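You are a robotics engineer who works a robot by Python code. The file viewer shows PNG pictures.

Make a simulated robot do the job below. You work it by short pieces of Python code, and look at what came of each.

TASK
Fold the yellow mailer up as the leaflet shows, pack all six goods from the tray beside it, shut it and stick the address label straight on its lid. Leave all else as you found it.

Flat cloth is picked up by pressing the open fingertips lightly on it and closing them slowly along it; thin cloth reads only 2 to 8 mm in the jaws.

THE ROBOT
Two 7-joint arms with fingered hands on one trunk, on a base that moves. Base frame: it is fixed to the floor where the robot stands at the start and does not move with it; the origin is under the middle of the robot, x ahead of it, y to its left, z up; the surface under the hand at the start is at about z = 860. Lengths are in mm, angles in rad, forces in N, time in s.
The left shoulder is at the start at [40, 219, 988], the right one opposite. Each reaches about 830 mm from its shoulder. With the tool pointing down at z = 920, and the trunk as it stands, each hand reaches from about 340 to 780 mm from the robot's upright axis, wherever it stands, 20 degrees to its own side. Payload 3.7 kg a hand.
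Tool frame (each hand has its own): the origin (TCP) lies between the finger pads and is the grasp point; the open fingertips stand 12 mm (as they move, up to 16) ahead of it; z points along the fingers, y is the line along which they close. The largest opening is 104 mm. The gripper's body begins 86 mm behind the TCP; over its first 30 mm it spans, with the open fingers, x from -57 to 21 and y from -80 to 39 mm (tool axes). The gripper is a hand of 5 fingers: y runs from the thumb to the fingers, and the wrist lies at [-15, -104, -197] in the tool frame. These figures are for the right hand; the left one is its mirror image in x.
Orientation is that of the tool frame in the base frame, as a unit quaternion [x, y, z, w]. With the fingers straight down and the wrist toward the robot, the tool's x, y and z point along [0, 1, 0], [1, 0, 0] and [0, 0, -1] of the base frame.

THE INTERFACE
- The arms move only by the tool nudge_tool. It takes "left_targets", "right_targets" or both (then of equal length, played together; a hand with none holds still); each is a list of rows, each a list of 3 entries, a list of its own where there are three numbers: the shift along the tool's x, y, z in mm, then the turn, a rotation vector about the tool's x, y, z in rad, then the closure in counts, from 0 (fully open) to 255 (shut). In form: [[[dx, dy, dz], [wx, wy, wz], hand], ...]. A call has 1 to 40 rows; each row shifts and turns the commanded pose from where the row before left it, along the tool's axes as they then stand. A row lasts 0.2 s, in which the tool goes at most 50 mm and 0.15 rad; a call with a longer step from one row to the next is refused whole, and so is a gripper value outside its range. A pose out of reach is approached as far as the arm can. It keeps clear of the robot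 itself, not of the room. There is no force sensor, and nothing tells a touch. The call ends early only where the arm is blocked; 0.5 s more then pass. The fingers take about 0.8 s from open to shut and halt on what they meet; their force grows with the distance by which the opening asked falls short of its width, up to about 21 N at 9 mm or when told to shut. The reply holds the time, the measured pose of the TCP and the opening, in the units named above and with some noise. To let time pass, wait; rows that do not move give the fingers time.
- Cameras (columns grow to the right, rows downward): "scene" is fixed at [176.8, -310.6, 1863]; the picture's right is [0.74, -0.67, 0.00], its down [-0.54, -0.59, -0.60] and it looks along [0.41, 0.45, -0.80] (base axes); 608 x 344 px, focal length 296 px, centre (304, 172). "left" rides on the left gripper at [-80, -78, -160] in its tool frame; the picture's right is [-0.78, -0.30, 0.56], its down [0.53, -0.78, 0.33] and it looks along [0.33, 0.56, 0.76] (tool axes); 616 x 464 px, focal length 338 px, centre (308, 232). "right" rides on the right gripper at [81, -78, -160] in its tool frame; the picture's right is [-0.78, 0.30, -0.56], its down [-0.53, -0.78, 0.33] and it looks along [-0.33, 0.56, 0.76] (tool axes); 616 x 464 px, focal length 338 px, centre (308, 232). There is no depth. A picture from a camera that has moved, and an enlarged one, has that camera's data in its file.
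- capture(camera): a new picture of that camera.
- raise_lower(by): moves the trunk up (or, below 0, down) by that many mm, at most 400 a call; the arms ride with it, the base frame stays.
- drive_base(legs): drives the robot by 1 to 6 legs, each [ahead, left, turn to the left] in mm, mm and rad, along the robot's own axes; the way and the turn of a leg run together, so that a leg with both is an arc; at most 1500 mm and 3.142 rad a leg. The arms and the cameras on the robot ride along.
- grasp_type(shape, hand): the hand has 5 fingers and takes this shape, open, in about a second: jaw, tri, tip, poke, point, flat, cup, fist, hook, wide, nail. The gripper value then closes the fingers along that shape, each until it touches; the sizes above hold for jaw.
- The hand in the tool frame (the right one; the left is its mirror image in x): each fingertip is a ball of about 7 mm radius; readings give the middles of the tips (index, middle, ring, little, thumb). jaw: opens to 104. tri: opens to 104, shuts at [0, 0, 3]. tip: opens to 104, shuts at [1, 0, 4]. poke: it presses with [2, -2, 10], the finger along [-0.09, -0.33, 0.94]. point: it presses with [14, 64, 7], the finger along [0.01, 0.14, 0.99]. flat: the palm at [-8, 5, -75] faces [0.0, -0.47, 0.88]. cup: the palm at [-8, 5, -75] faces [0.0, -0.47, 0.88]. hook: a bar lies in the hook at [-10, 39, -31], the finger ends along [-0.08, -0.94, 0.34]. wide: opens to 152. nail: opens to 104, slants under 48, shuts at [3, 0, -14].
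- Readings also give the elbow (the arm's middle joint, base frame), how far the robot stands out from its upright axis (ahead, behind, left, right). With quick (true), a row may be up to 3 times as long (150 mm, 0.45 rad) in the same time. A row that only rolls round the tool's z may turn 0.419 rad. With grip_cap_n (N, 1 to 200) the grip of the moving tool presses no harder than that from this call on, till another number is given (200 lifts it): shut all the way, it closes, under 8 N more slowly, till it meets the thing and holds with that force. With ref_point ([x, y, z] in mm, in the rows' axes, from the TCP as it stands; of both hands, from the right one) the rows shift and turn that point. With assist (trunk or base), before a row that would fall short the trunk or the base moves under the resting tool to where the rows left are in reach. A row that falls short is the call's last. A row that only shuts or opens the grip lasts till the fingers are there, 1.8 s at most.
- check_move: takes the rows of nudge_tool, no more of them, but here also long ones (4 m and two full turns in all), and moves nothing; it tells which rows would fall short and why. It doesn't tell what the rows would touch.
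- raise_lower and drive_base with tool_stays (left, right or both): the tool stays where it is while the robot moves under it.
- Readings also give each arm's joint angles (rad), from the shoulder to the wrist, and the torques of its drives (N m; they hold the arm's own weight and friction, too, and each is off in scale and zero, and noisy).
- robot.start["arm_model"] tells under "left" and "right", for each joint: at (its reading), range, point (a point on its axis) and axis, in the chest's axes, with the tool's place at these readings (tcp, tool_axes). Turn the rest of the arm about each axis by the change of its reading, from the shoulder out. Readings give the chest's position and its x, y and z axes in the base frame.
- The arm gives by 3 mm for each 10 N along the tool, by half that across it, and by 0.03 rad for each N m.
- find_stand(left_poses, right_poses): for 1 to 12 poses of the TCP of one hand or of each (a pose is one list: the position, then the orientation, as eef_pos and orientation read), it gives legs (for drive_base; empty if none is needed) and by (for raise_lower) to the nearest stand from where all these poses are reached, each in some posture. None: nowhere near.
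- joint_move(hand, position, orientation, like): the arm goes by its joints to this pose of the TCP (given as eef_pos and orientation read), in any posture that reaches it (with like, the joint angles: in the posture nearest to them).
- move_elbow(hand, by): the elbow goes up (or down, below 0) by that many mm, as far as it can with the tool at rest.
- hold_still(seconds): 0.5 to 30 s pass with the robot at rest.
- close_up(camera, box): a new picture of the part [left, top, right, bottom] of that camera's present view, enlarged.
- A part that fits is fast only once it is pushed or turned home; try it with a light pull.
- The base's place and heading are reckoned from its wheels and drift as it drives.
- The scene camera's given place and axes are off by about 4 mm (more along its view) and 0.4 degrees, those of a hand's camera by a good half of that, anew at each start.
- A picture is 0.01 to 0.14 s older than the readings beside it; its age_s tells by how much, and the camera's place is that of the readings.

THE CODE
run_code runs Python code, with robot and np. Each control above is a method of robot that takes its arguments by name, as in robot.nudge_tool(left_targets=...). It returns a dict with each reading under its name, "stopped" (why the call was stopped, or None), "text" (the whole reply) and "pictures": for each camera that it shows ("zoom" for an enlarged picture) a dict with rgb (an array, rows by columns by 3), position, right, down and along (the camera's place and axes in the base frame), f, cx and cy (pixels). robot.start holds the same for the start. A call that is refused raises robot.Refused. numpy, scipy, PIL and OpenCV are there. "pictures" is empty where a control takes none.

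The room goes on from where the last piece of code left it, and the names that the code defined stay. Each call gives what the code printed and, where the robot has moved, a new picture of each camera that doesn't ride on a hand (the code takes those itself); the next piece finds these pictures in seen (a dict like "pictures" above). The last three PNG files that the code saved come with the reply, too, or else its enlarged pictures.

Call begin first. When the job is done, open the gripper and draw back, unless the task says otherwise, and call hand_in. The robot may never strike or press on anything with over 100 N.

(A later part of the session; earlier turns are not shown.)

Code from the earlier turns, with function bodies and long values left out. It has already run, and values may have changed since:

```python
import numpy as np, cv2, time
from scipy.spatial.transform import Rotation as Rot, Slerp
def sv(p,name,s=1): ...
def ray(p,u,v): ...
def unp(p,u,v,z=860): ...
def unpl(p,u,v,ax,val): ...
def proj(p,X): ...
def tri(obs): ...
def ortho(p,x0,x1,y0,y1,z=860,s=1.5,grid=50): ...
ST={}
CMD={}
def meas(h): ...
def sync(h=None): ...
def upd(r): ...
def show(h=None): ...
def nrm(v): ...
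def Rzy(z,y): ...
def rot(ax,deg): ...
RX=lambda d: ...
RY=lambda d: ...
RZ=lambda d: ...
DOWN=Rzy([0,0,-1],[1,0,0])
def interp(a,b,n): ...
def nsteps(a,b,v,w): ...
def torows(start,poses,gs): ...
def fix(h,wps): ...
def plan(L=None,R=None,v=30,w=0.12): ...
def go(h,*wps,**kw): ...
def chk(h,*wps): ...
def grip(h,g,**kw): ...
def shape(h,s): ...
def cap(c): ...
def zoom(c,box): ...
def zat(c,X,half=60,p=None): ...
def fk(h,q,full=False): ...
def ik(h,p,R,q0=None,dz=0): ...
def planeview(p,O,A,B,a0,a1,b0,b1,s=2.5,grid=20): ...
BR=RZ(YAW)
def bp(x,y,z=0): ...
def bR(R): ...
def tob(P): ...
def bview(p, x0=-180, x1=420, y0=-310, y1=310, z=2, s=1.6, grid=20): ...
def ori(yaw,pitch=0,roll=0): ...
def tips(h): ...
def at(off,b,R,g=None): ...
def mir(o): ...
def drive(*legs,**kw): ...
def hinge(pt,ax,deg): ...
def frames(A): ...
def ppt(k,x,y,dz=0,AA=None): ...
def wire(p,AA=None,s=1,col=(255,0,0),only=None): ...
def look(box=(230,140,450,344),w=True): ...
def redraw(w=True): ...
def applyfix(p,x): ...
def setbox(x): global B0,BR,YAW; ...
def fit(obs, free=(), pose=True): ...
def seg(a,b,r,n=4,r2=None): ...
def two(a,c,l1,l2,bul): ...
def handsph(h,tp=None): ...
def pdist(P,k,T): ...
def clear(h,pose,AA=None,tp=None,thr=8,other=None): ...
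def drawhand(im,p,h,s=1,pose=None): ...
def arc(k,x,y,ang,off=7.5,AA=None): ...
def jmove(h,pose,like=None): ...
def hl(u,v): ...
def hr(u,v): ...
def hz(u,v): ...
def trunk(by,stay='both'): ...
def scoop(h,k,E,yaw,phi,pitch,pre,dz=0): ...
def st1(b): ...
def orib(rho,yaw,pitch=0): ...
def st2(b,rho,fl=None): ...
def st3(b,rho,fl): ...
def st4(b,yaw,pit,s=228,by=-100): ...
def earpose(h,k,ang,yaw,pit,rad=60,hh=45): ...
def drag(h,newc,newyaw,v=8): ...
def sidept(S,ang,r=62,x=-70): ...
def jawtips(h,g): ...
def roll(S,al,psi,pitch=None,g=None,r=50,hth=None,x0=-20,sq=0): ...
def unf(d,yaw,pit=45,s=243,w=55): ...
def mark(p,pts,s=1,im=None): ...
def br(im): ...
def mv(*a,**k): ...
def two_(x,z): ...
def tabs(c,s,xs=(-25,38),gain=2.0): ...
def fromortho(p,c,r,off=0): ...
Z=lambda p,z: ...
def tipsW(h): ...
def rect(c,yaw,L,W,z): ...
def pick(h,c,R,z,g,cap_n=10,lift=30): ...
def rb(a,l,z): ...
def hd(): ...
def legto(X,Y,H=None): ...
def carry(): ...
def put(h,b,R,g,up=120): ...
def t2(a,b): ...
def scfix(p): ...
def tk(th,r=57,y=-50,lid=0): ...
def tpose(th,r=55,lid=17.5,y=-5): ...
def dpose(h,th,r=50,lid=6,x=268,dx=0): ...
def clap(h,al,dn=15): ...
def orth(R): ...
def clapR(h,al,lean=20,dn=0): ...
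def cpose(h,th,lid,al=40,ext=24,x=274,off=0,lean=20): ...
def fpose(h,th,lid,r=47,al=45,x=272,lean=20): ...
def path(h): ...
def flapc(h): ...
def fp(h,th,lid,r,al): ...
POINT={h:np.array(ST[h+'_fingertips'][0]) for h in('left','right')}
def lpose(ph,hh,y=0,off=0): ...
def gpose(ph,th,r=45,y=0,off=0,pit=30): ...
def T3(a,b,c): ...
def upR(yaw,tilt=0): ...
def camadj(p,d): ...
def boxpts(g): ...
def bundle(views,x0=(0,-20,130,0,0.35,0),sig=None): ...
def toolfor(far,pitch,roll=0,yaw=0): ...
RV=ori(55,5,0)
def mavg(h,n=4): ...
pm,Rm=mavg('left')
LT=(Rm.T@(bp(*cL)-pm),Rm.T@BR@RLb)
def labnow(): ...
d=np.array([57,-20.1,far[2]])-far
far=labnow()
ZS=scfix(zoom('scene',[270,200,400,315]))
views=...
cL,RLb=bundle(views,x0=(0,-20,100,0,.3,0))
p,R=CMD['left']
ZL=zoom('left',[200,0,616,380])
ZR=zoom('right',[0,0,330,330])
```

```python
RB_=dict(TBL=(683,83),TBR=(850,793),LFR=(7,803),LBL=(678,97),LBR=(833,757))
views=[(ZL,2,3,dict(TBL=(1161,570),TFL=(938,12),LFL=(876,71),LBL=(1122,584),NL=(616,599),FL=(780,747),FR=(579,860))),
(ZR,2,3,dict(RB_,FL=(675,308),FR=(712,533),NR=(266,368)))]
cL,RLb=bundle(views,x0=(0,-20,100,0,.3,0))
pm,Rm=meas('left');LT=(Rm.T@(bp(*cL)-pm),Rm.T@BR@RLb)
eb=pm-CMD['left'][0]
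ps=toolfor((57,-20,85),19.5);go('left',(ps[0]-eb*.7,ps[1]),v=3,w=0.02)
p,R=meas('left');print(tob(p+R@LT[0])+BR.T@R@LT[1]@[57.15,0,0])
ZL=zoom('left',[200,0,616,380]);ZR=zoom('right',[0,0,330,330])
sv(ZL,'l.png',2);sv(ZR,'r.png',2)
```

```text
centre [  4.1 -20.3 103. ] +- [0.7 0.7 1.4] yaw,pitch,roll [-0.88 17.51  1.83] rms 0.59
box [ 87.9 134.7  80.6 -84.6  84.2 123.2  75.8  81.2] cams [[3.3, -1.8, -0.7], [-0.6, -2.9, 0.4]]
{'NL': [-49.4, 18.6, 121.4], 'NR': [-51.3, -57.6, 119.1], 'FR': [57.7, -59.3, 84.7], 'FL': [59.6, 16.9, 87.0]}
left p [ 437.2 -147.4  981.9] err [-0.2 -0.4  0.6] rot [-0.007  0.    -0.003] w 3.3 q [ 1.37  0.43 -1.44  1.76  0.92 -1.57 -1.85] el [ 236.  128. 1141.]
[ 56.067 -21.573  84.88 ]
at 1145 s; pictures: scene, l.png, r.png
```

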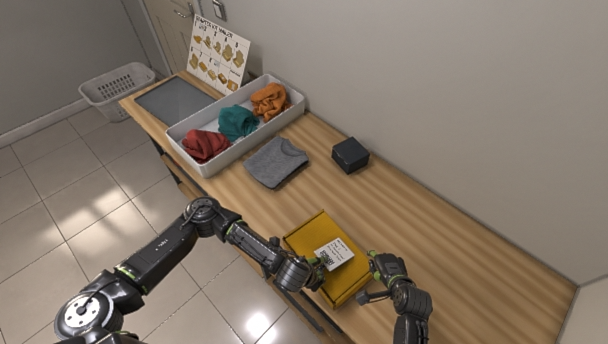

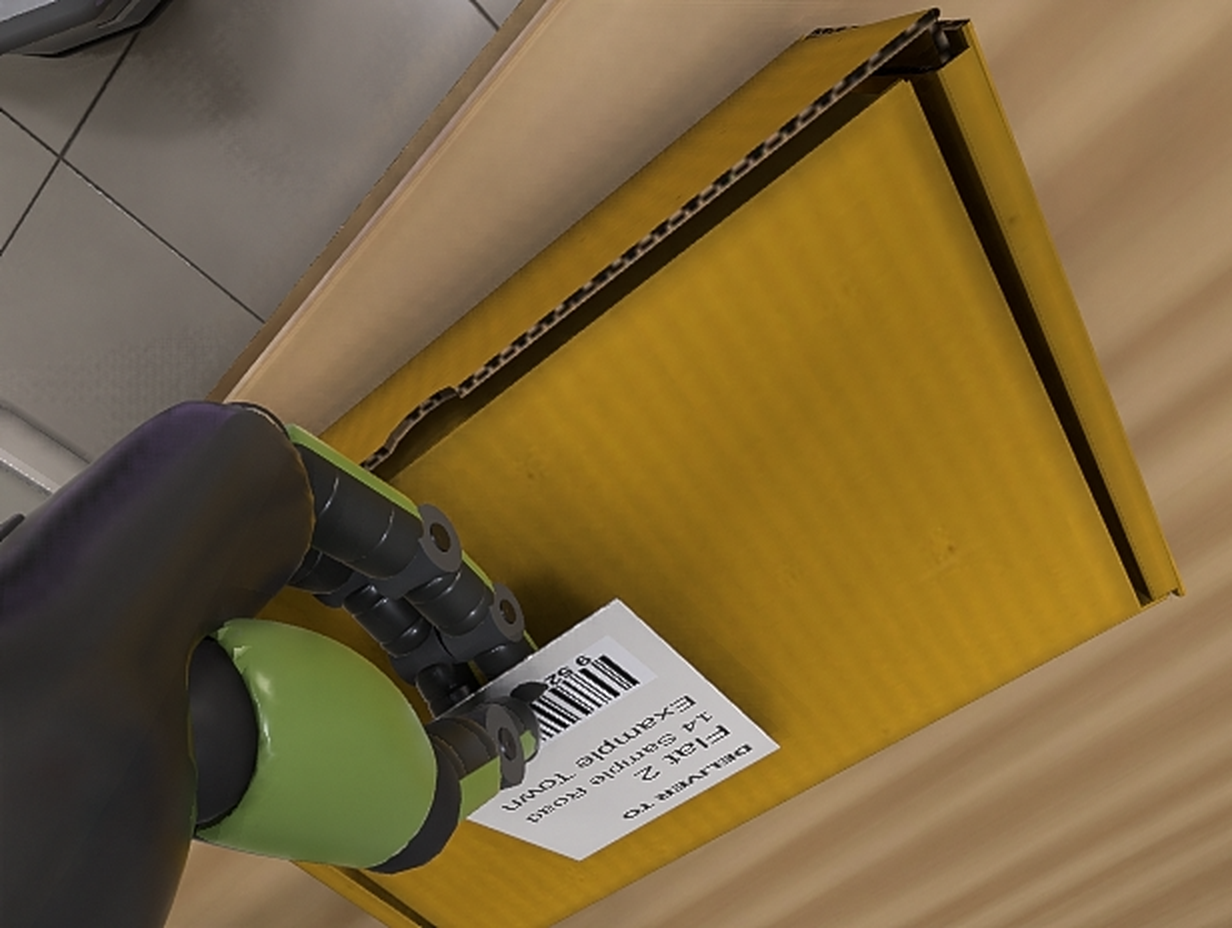

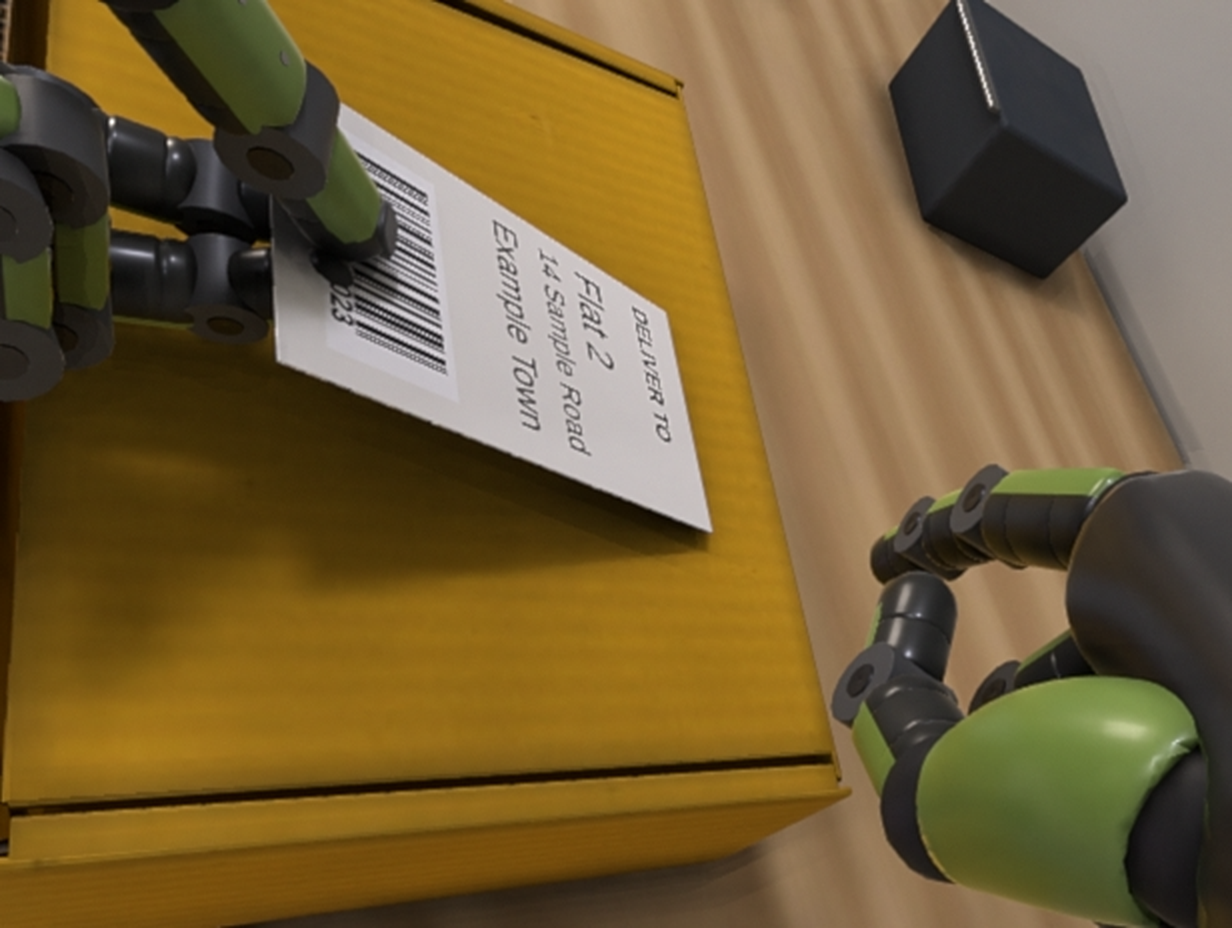

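```python
p,R=CMD['left'];go('left',(p+BR@[0.8,1.3,-4.3],R),v=2)
p,R=meas('left');print(tob(p+R@LT[0])+BR.T@R@LT[1]@[57.15,0,0])
ZR0=zoom('right',[0,0,330,330])
def rp(x,y,z): return at(POINT['right'],[x,y,z],RV)
print(clear('right',rp(54,-20,88),thr=6))
go('right',rp(56,-20,125),v=15,quiet=True);go('right',rp(54,-20,96),v=6,quiet=True)
t=tips('right')[0];print(t)
p,R=CMD['right'];go('right',(p+BR@(np.array([54,-20,86])-t),R),v=2);print(tips('right')[0])
ZL=zoom('left',[200,0,616,380]);ZS=scfix(zoom('scene',[270,200,400,315]))
sv(ZL,'l.png',2);sv(np.hstack([ZR0['rgb'],cap('right')['rgb']]),'r.png',1.3);sv(ZS,'s.png',2)
```

```text
left p [ 437.9 -145.4  978.4] err [-0.5  0.4  1.4] rot [-0.007 -0.004 -0.003] w 3.3 q [ 1.36  0.44 -1.44  1.76  0.92 -1.57 -1.85] el [ 234.  132. 1139.]
[ 56.704 -19.517  81.77 ]
lid:f01
[ 53.582 -19.845  95.721]
right p [ 505.4 -210.   940.8] err [0.5 0.1 0. ] rot [-0.002 -0.005  0.   ] w 96.1 q [ 1.4   0.22 -1.48  1.    1.58 -0.8  -0.27] el [ 190. -474. 1148.]
[ 54.895 -20.021  86.366]
at 1151 s; pictures: scene, l.png, r.png, s.png
```

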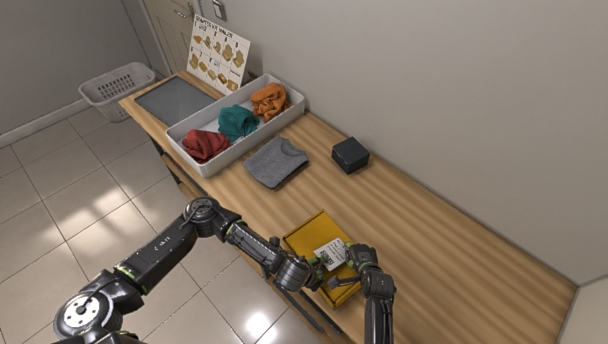

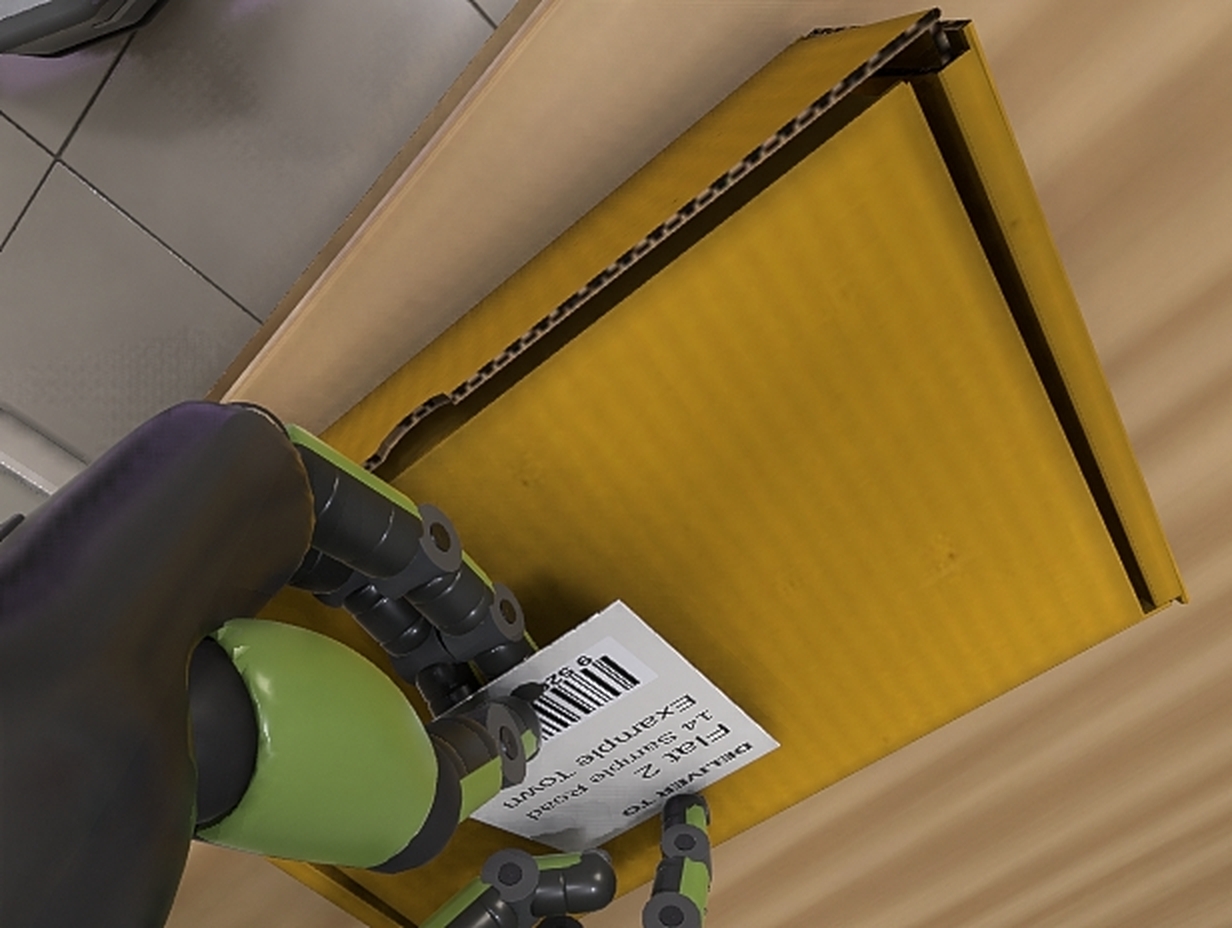

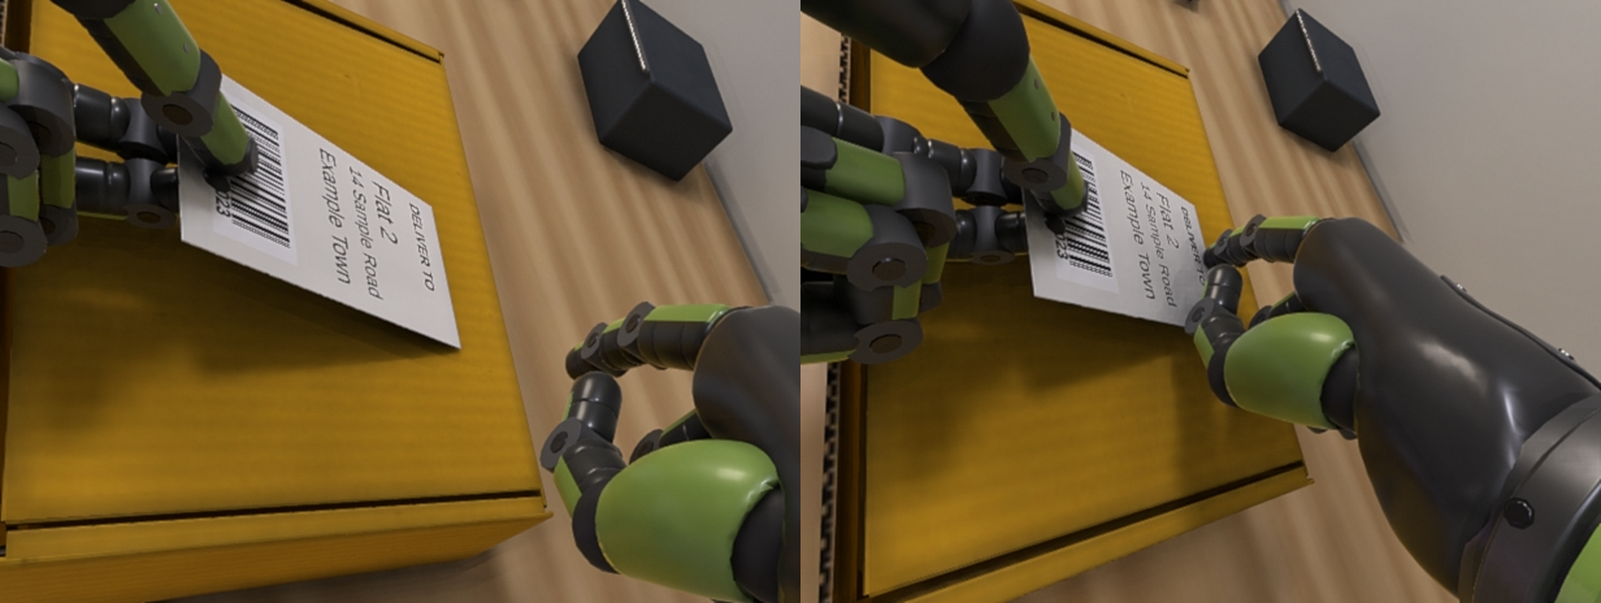

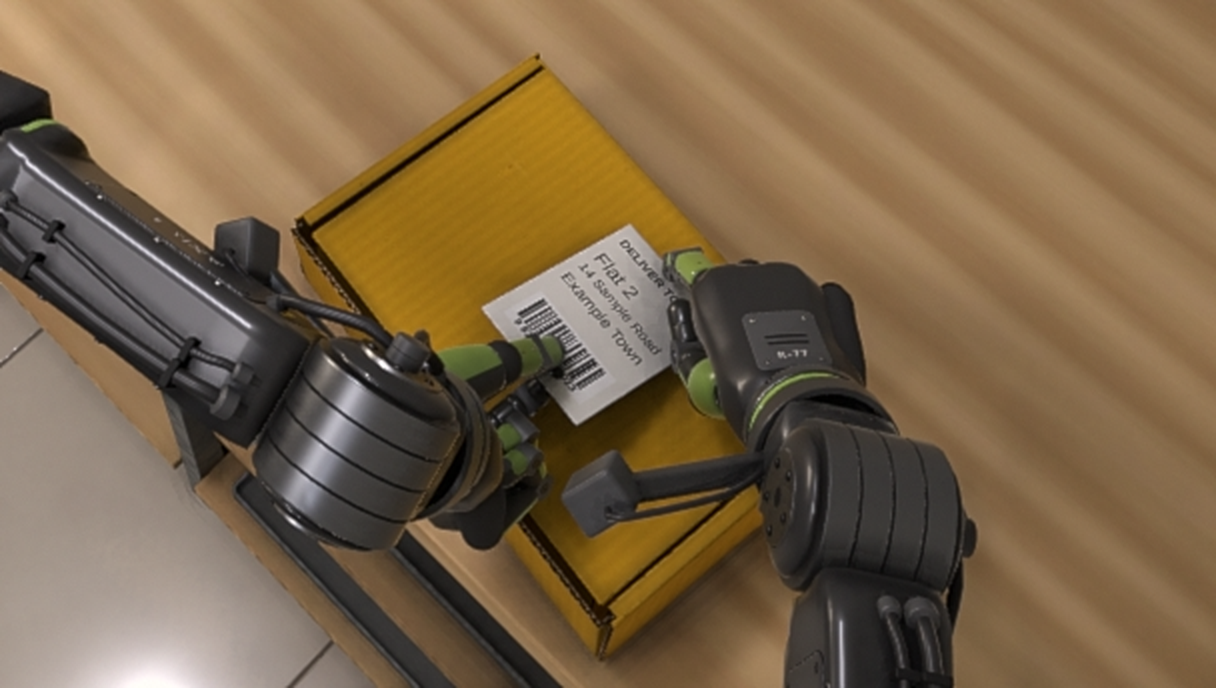

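```python
p,R=CMD['right']
go('right',(p+BR@[-2.5,0,2.5],R),(p+BR@[-2.5,0,-2.5],R),v=2);print(tips('right')[0])
a0=zoom('left',[200,150,616,464])
p,R=CMD['left']
grip('left',222);print(ST['left_width'],ST['left_fingertips'])
a1=zoom('left',[200,150,616,464])
sv(np.hstack([a0['rgb'],a1['rgb']]),'l.png',1.3);sv(zoom('right',[100,50,400,300]),'r.png',1.5)
```

```text
right p [ 503.  -208.4  940.2] err [0.6 1.4 1.9] rot [ 0.002 -0.007 -0.002] w 96.1 q [ 1.4   0.23 -1.48  1.01  1.58 -0.79 -0.27] el [ 190. -477. 1148.]
[ 52.621 -18.663  86.438]
10.8 [[-8.8, 11.2, 3.2], [8.1, 11.0, 2.8], [24.8, -5.4, -64.6], [37.5, -6.2, -69.6], [-0.2, -9.2, 1.9]]
at 1153 s; pictures: scene, l.png, r.png
```

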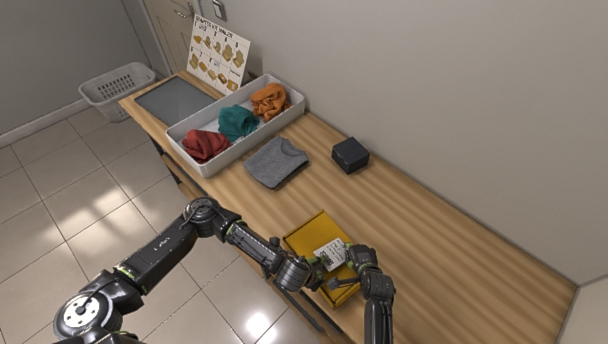

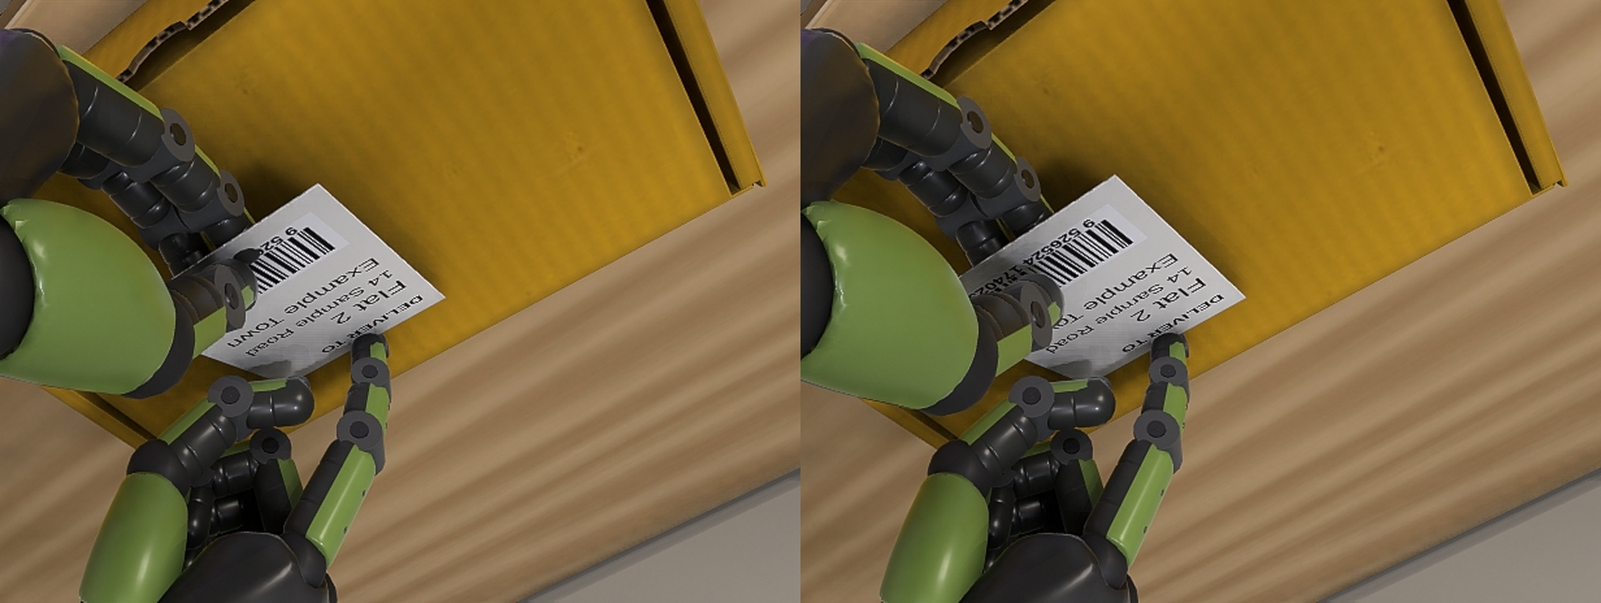

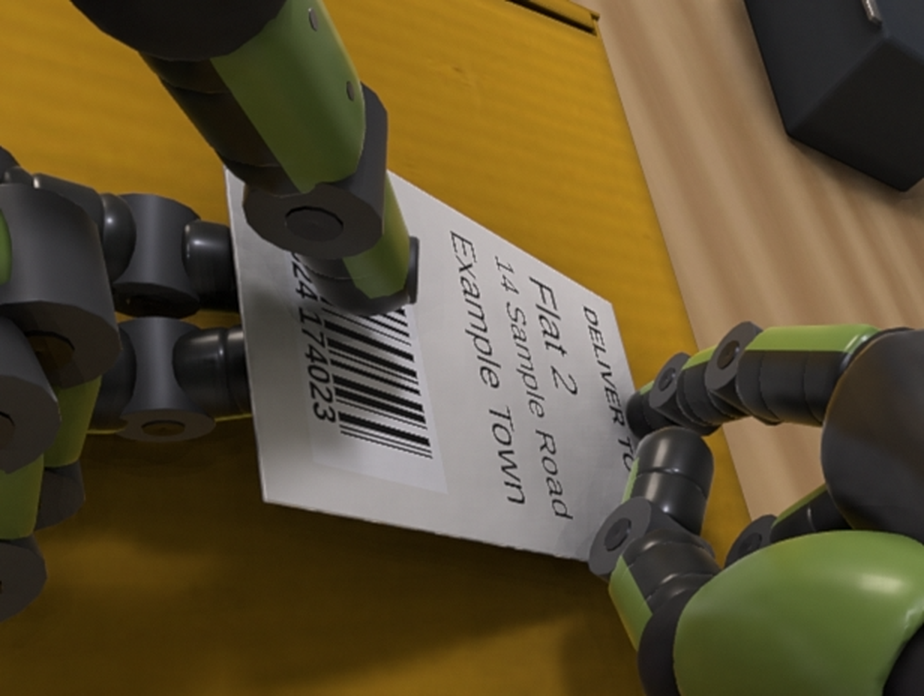

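```python
p,R=CMD['left']
go('left',(p+BR@[-14,0,-1],R),(p+BR@[-32,0,0],R),v=2.5)
a0=zoom('left',[200,150,616,464]);b0=zoom('right',[100,50,400,300])
go('left',(p+BR@[-60,0,25],R),v=10,quiet=True)
sv(np.hstack([a0['rgb'],b0['rgb']]),'l.png',1.3)
ZS=scfix(zoom('scene',[270,200,400,315]));sv(ZS,'s.png',2);print(tips('right')[0])
```

```text
left p [ 405.3 -141.1  977. ] err [-1.2  1.5 -0. ] rot [-0.007 -0.005 -0.006] w 12.5 q [ 1.34  0.46 -1.45  1.89  0.9  -1.61 -1.77] el [ 231.  138. 1136.]
[ 51.292 -18.414  85.744]
at 1157 s; pictures: scene, l.png, s.png
```

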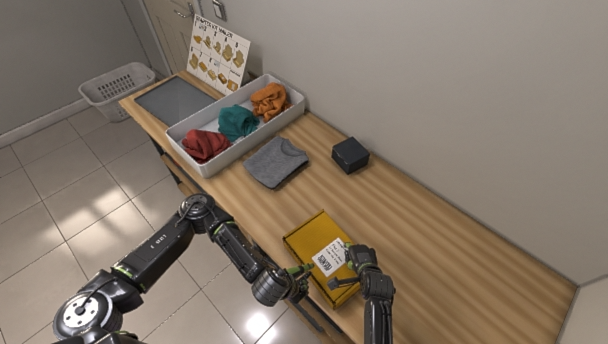

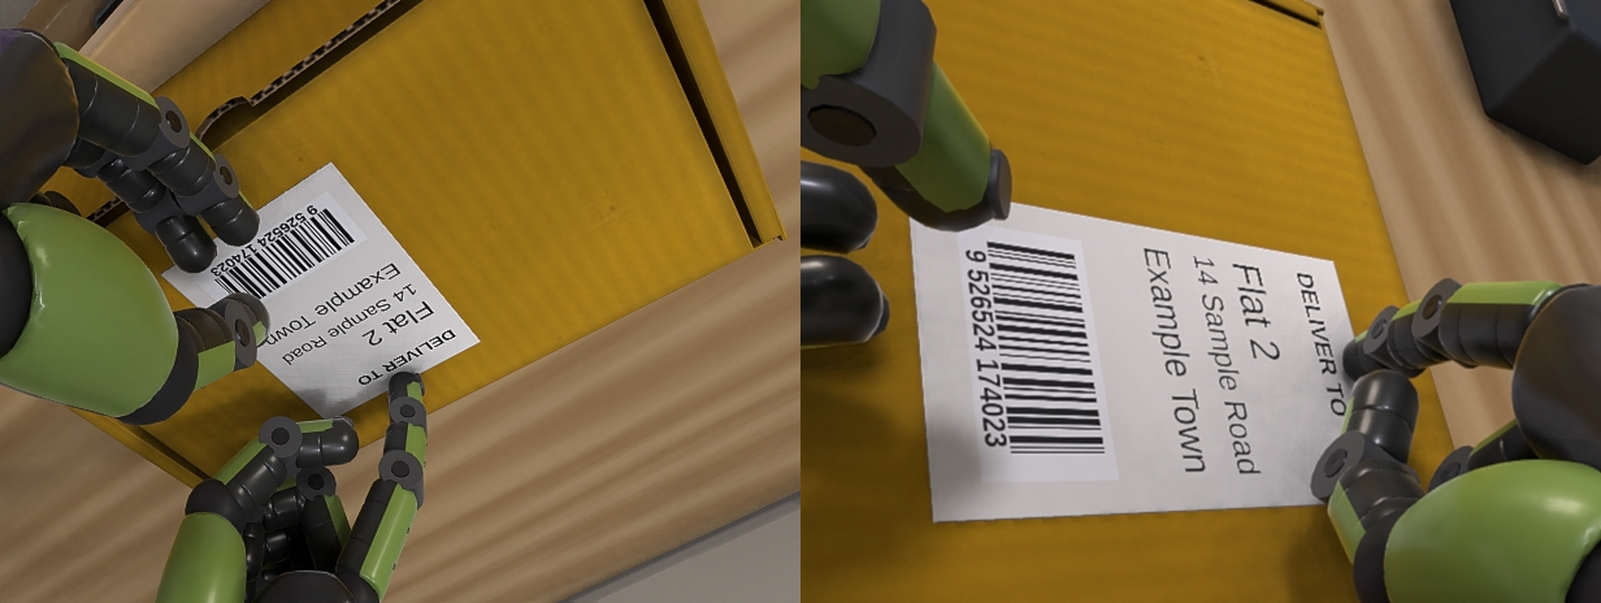

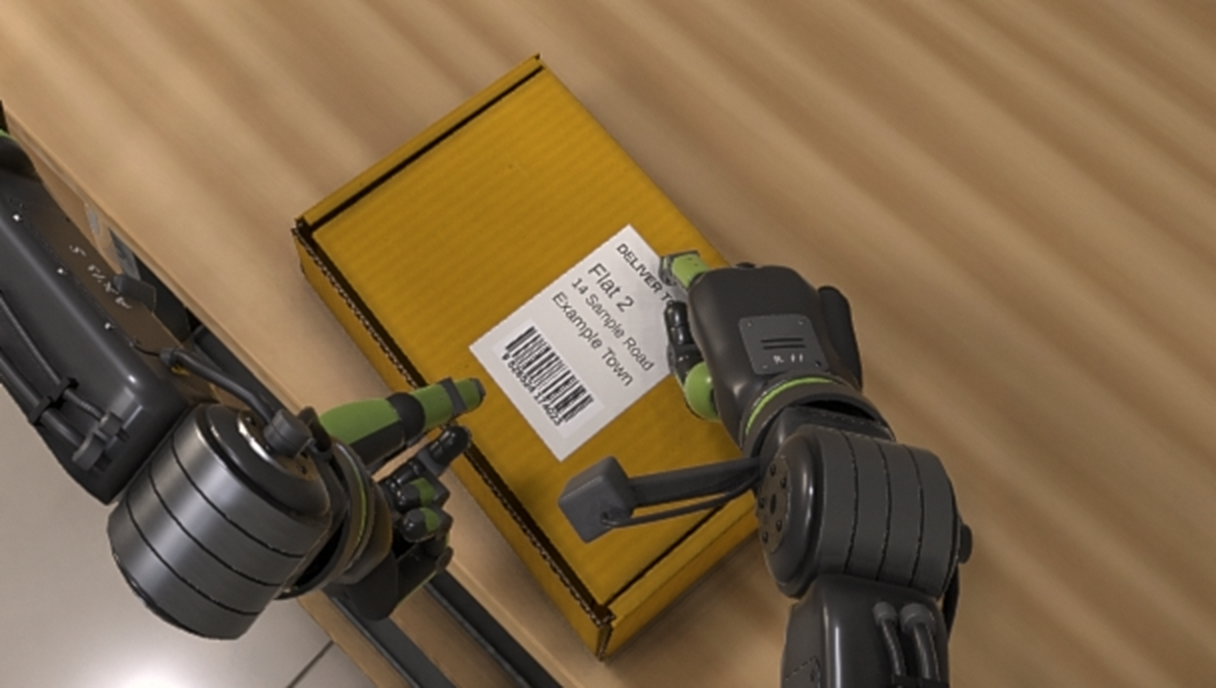

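```python
go('right',rp(52,-19,100),v=4,quiet=True)
go('right',rp(70,-110,160),v=20,quiet=True)
p,R=CMD['left'];go('left',(p+BR@[-30,60,60],R),v=20,quiet=True)
ZR=zoom('right',[0,0,330,330]);ZS=scfix(zoom('scene',[270,200,400,315]))
sv(ZR,'r.png',2);sv(ZS,'s.png',2)
```

```text
at 1162 s; pictures: scene, r.png, s.png
```

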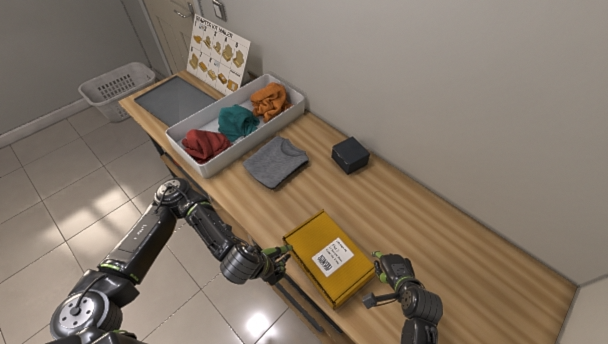

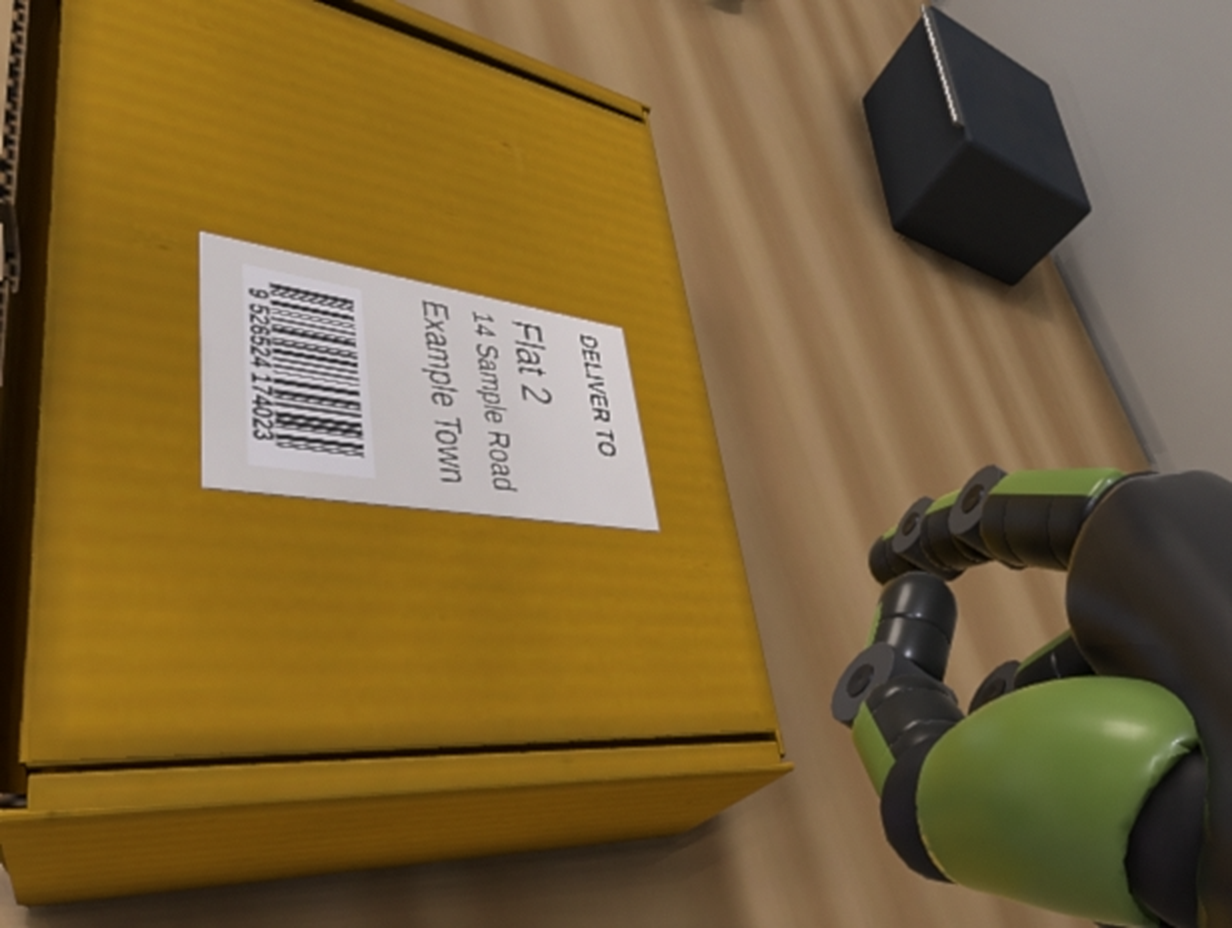

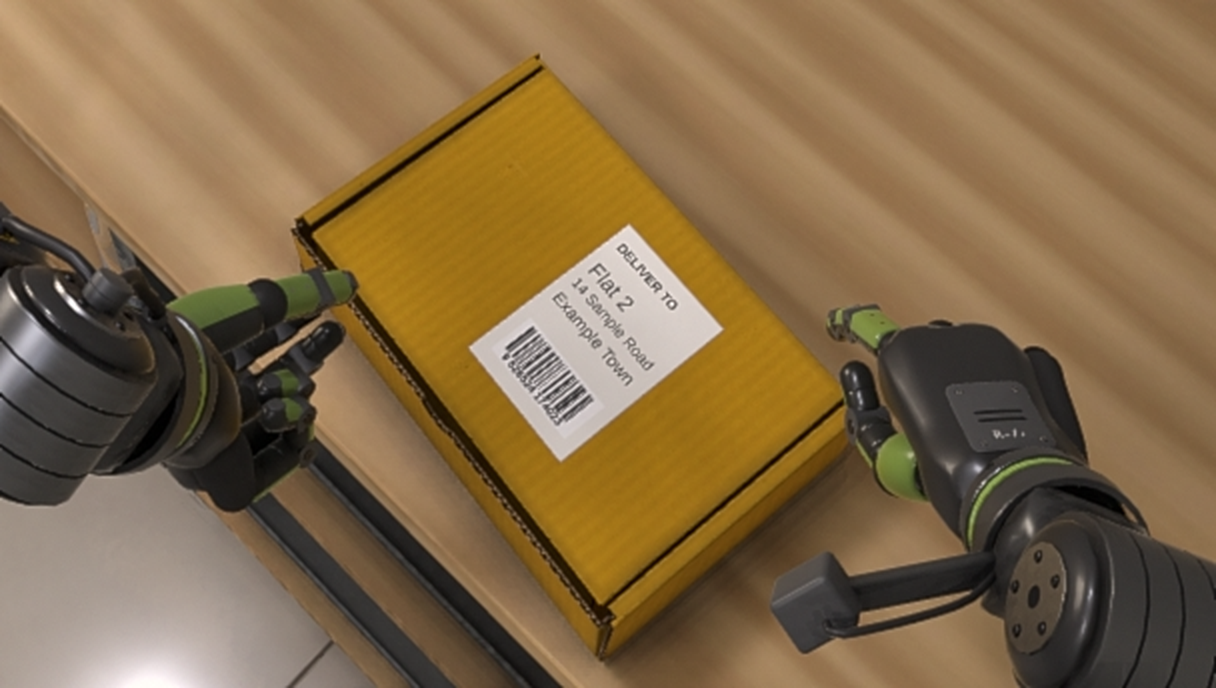

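```python
views=[(ZR,2,3,dict(TBL=(649,108),TBR=(792,767),LFR=(22,765),LBL=(645,122),LBR=(777,731),BFR=(20,903),NL=(200,232),FL=(622,327),FR=(659,531),NR=(202,487))),
(ZS,2,10,dict(TBL=(539,55),TFL=(296,219),TFR=(610,625),LFL=(312,233),LFR=(603,604),LBL=(543,68),BFR=(601,661),NL=(469,348),FL=(630,225),FR=(724,329),NR=(561,461)))]
cL,RLb=bundle(views,x0=(0,-20,80,0,0,0))
ok=abs(cL[0])<5 and abs(cL[1]+20)<5 and abs(Rot.from_matrix(RLb).as_euler('ZYX',degrees=True)[0])<2.5
print(ok)
if ok:
    RV=ori(40,-3,0)
    for i,(x,y) in enumerate([(0,0),(-44,0),(-44,27),(0,27),(44,27),(44,0),(44,-27),(0,-27),(-44,-27)]):
        x+=cL[0];y+=cL[1];zc=84.3+x*0.031
        go('right',rp(x,y,zc+14),v=20,quiet=True)
        go('right',rp(x,y,zc-(7 if i==0 else 5.5)),v=4,quiet=True)
        upd(robot.hold_still(seconds=1.0 if i==0 else 0.5))
        print(round(x),round(y),(meas('right')[0]-CMD['right'][0]).round(1),tips('right')[0].round(1))
        go('right',rp(x,y,zc+14),v=7,quiet=True)
    go('right',rp(70,-120,170),v=20,quiet=True)
    ZR=zoom('right',[0,0,330,330]);ZS=scfix(zoom('scene',[270,200,400,315]))
    sv(ZR,'r.png',2);sv(ZS,'s.png',2)
```

```text
centre [  0.6 -20.1  78.9] +- [0.5 0.7 1.5] yaw,pitch,roll [-0.13 -1.86  0.07] rms 0.48
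box [ 88.1 134.3  79.2 -85.3  84.7 123.7  76.5  80.4] cams [[-1.7, -3.2, 1.5], [7.5, -0.0, 0.1]]
{'NL': [-56.4, 18.2, 77.1], 'NR': [-56.6, -58.0, 77.0], 'FR': [57.7, -58.3, 80.7], 'FL': [57.8, 17.9, 80.8]}
True
1 -20 [1.5 1.4 5.8] [  1.7 -17.8  84.7]
-43 -20 [1.1 0.7 4.3] [-42.7 -18.5  82.9]
-43 7 [0.7 1.7 4.1] [-43.5   8.8  83. ]
1 7 [ 1.8 -0.3  4.3] [ 2.3  6.5 84.5]
45 7 [1.  3.2 4.7] [44.1  9.4 86.4]
45 -20 [0.8 2.3 2.8] [ 45.6 -17.3  85.2]
45 -47 [0.8 2.6 4.6] [ 44.  -44.2  86.9]
1 -47 [2.2 1.6 3.6] [  2.7 -45.2  83.6]
-43 -47 [1.9 1.4 4.4] [-42.4 -45.4  84.5]
at 1200 s; pictures: scene, r.png, s.png
```

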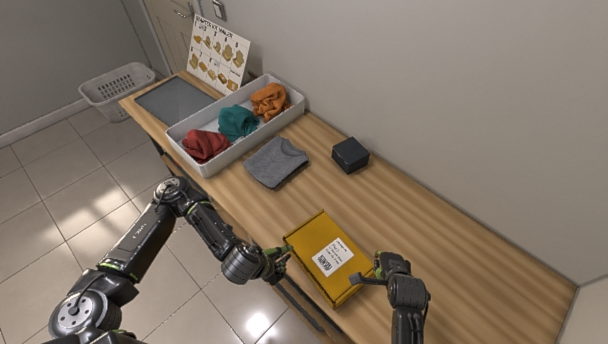

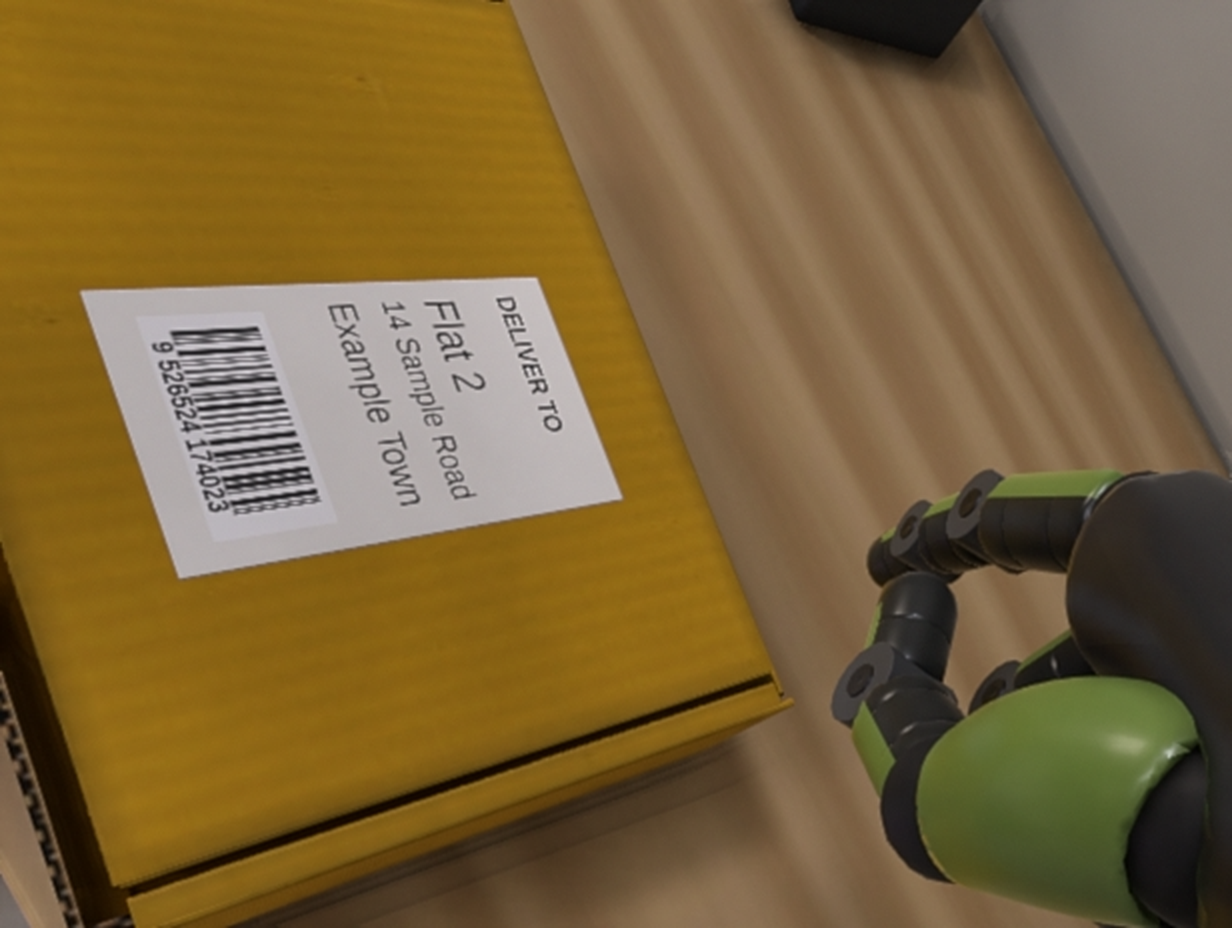

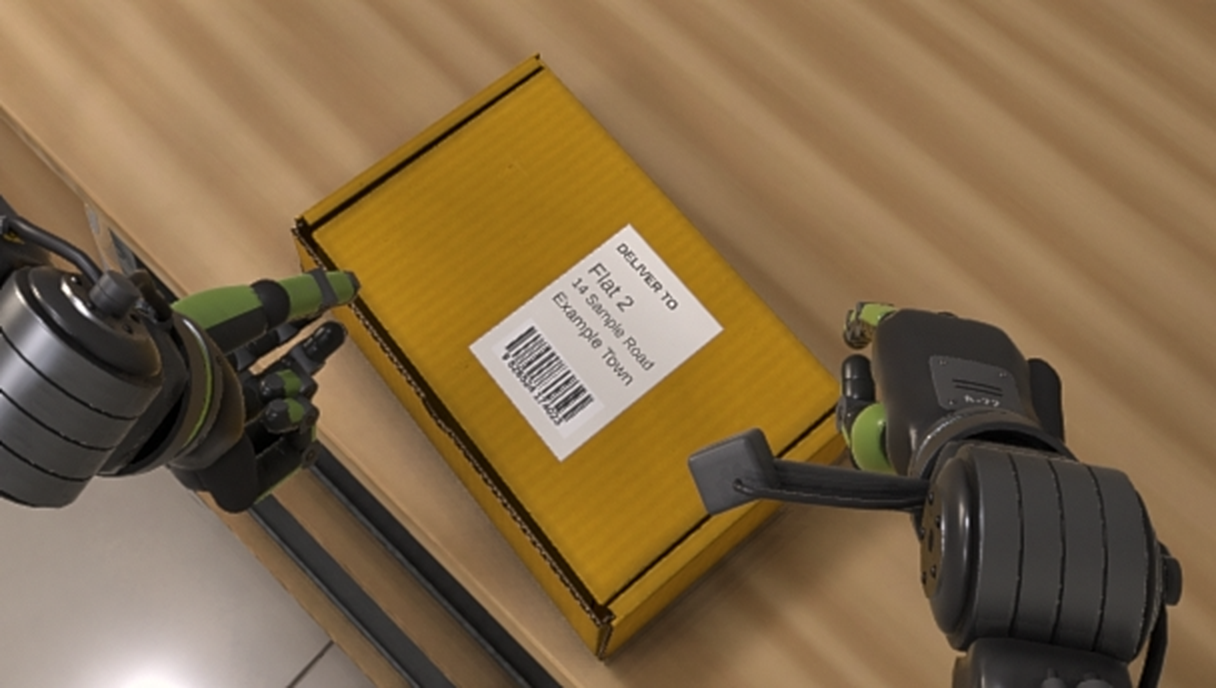

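```python
S0=ZS
go('right',rp(0,-20,100),v=20,quiet=True);go('right',rp(0,-20,81.5),v=4,quiet=True)
go('right',rp(10,-20,81.8),v=2)
print(tips('right')[0].round(1))
go('right',rp(10,-20,105),v=7,quiet=True);go('right',rp(70,-150,170),v=25,quiet=True)
ZS=scfix(zoom('scene',[270,200,400,315]));sv(ZS,'s.png',2)
d=np.abs(ZS['rgb'].astype(int)-S0['rgb'].astype(int)).max(-1);sv(np.clip(d*3,0,255),'d.png',2)
```

```text
right p [ 448.8 -192.9  947. ] err [1.9 2.8 1.9] rot [ 0.009 -0.014  0.007] w 0.0 q [ 1.39  0.26 -1.49  1.32  1.16 -0.99  0.41] el [ 184. -485. 1158.]
[ 11.3 -16.6  84.4]
at 1209 s; pictures: scene, s.png, d.png
```

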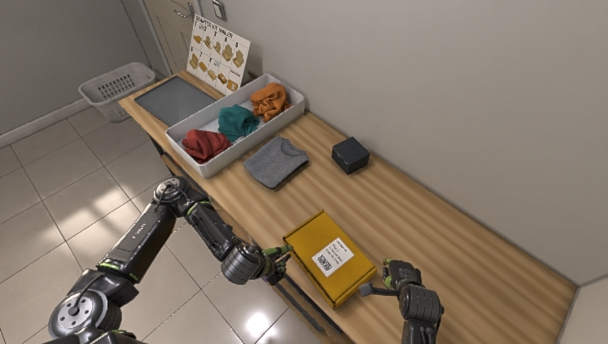

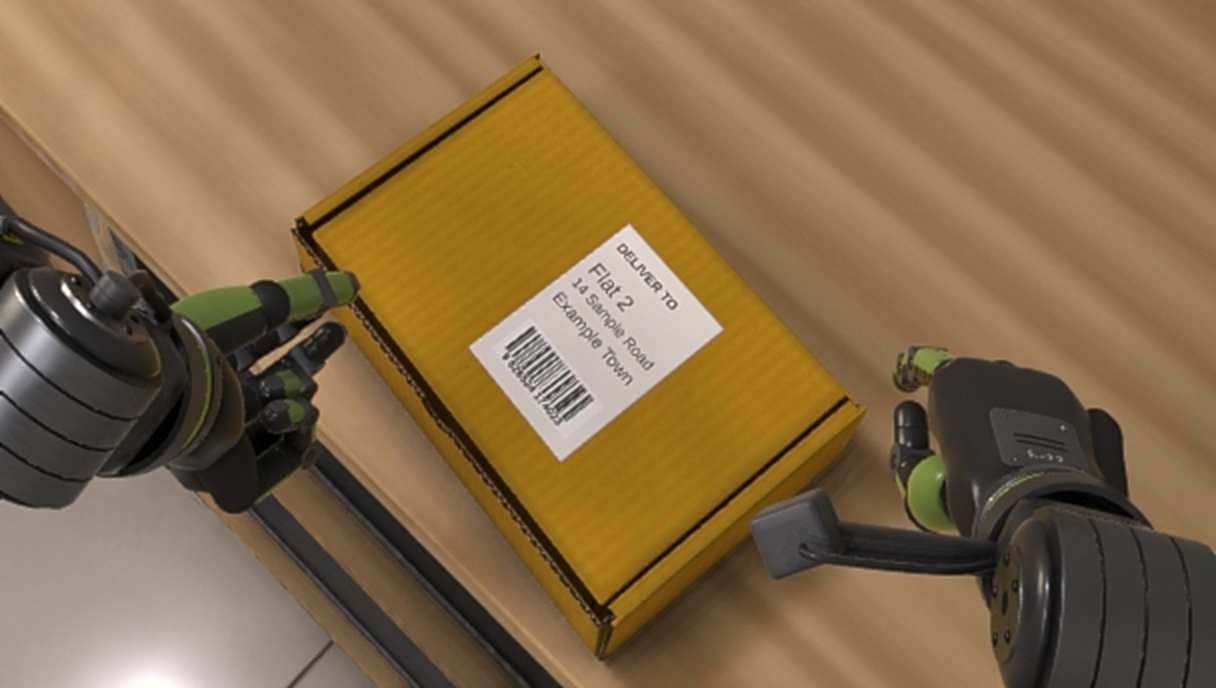

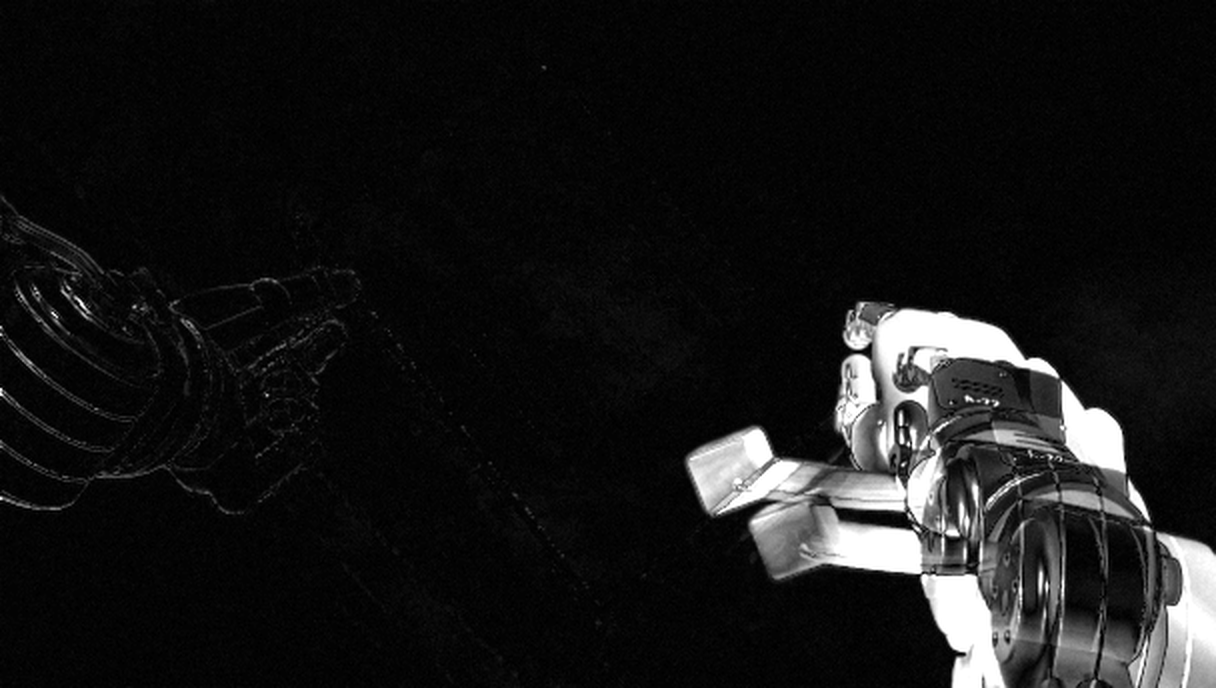

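```python
p,R=CMD['left']
mv(L=[([380,90,1130],R)],R=[([400,-400,1120],RZ(20)@RY(-5)@DOWN)],v=30,quiet=True)
shape('left','jaw');shape('right','jaw')
upd(robot.nudge_tool(left_targets=[[[0,0,0],[0,0,0],0]],right_targets=[[[0,0,0],[0,0,0],0]],grip_cap_n=200))
drive([-150,0,0])
upd(robot.hold_still(seconds=10))
show()
S1=cap('scene');St=robot.start['pictures']['scene']
sv(np.vstack([St['rgb'][:,:],S1['rgb']]),'a.png',1.6)
d=np.abs(cv2.GaussianBlur(S1['rgb'].astype(np.float32),(3,3),0)-cv2.GaussianBlur(St['rgb'].astype(np.float32),(3,3),0)).max(-1);sv(np.clip(d*3,0,255),'d.png',2)
ZF=zoom('scene',[270,200,400,315]);sv(ZF,'s.png',2)
```

```text
base [-278.2, -148.6, -0.105]
left p [ 229.9  105.8 1129.5] err [-0.1 -1.6 -0.5] rot [0. 0. 0.] w 101.9 q [ 1.52  1.19 -1.15  2.16  1.35 -1.66 -2.24] el [ -46.  333. 1212.]
right p [ 253.1 -381.2 1118.6] err [0.1 0.8 1.2] rot [-0.002  0.001 -0.002] w 96.6 q [ 1.55  0.86 -1.23  1.77  1.3  -1.23  0.47] el [ -65. -624. 1212.]
at 1227 s; pictures: scene, a.png, d.png, s.png
```

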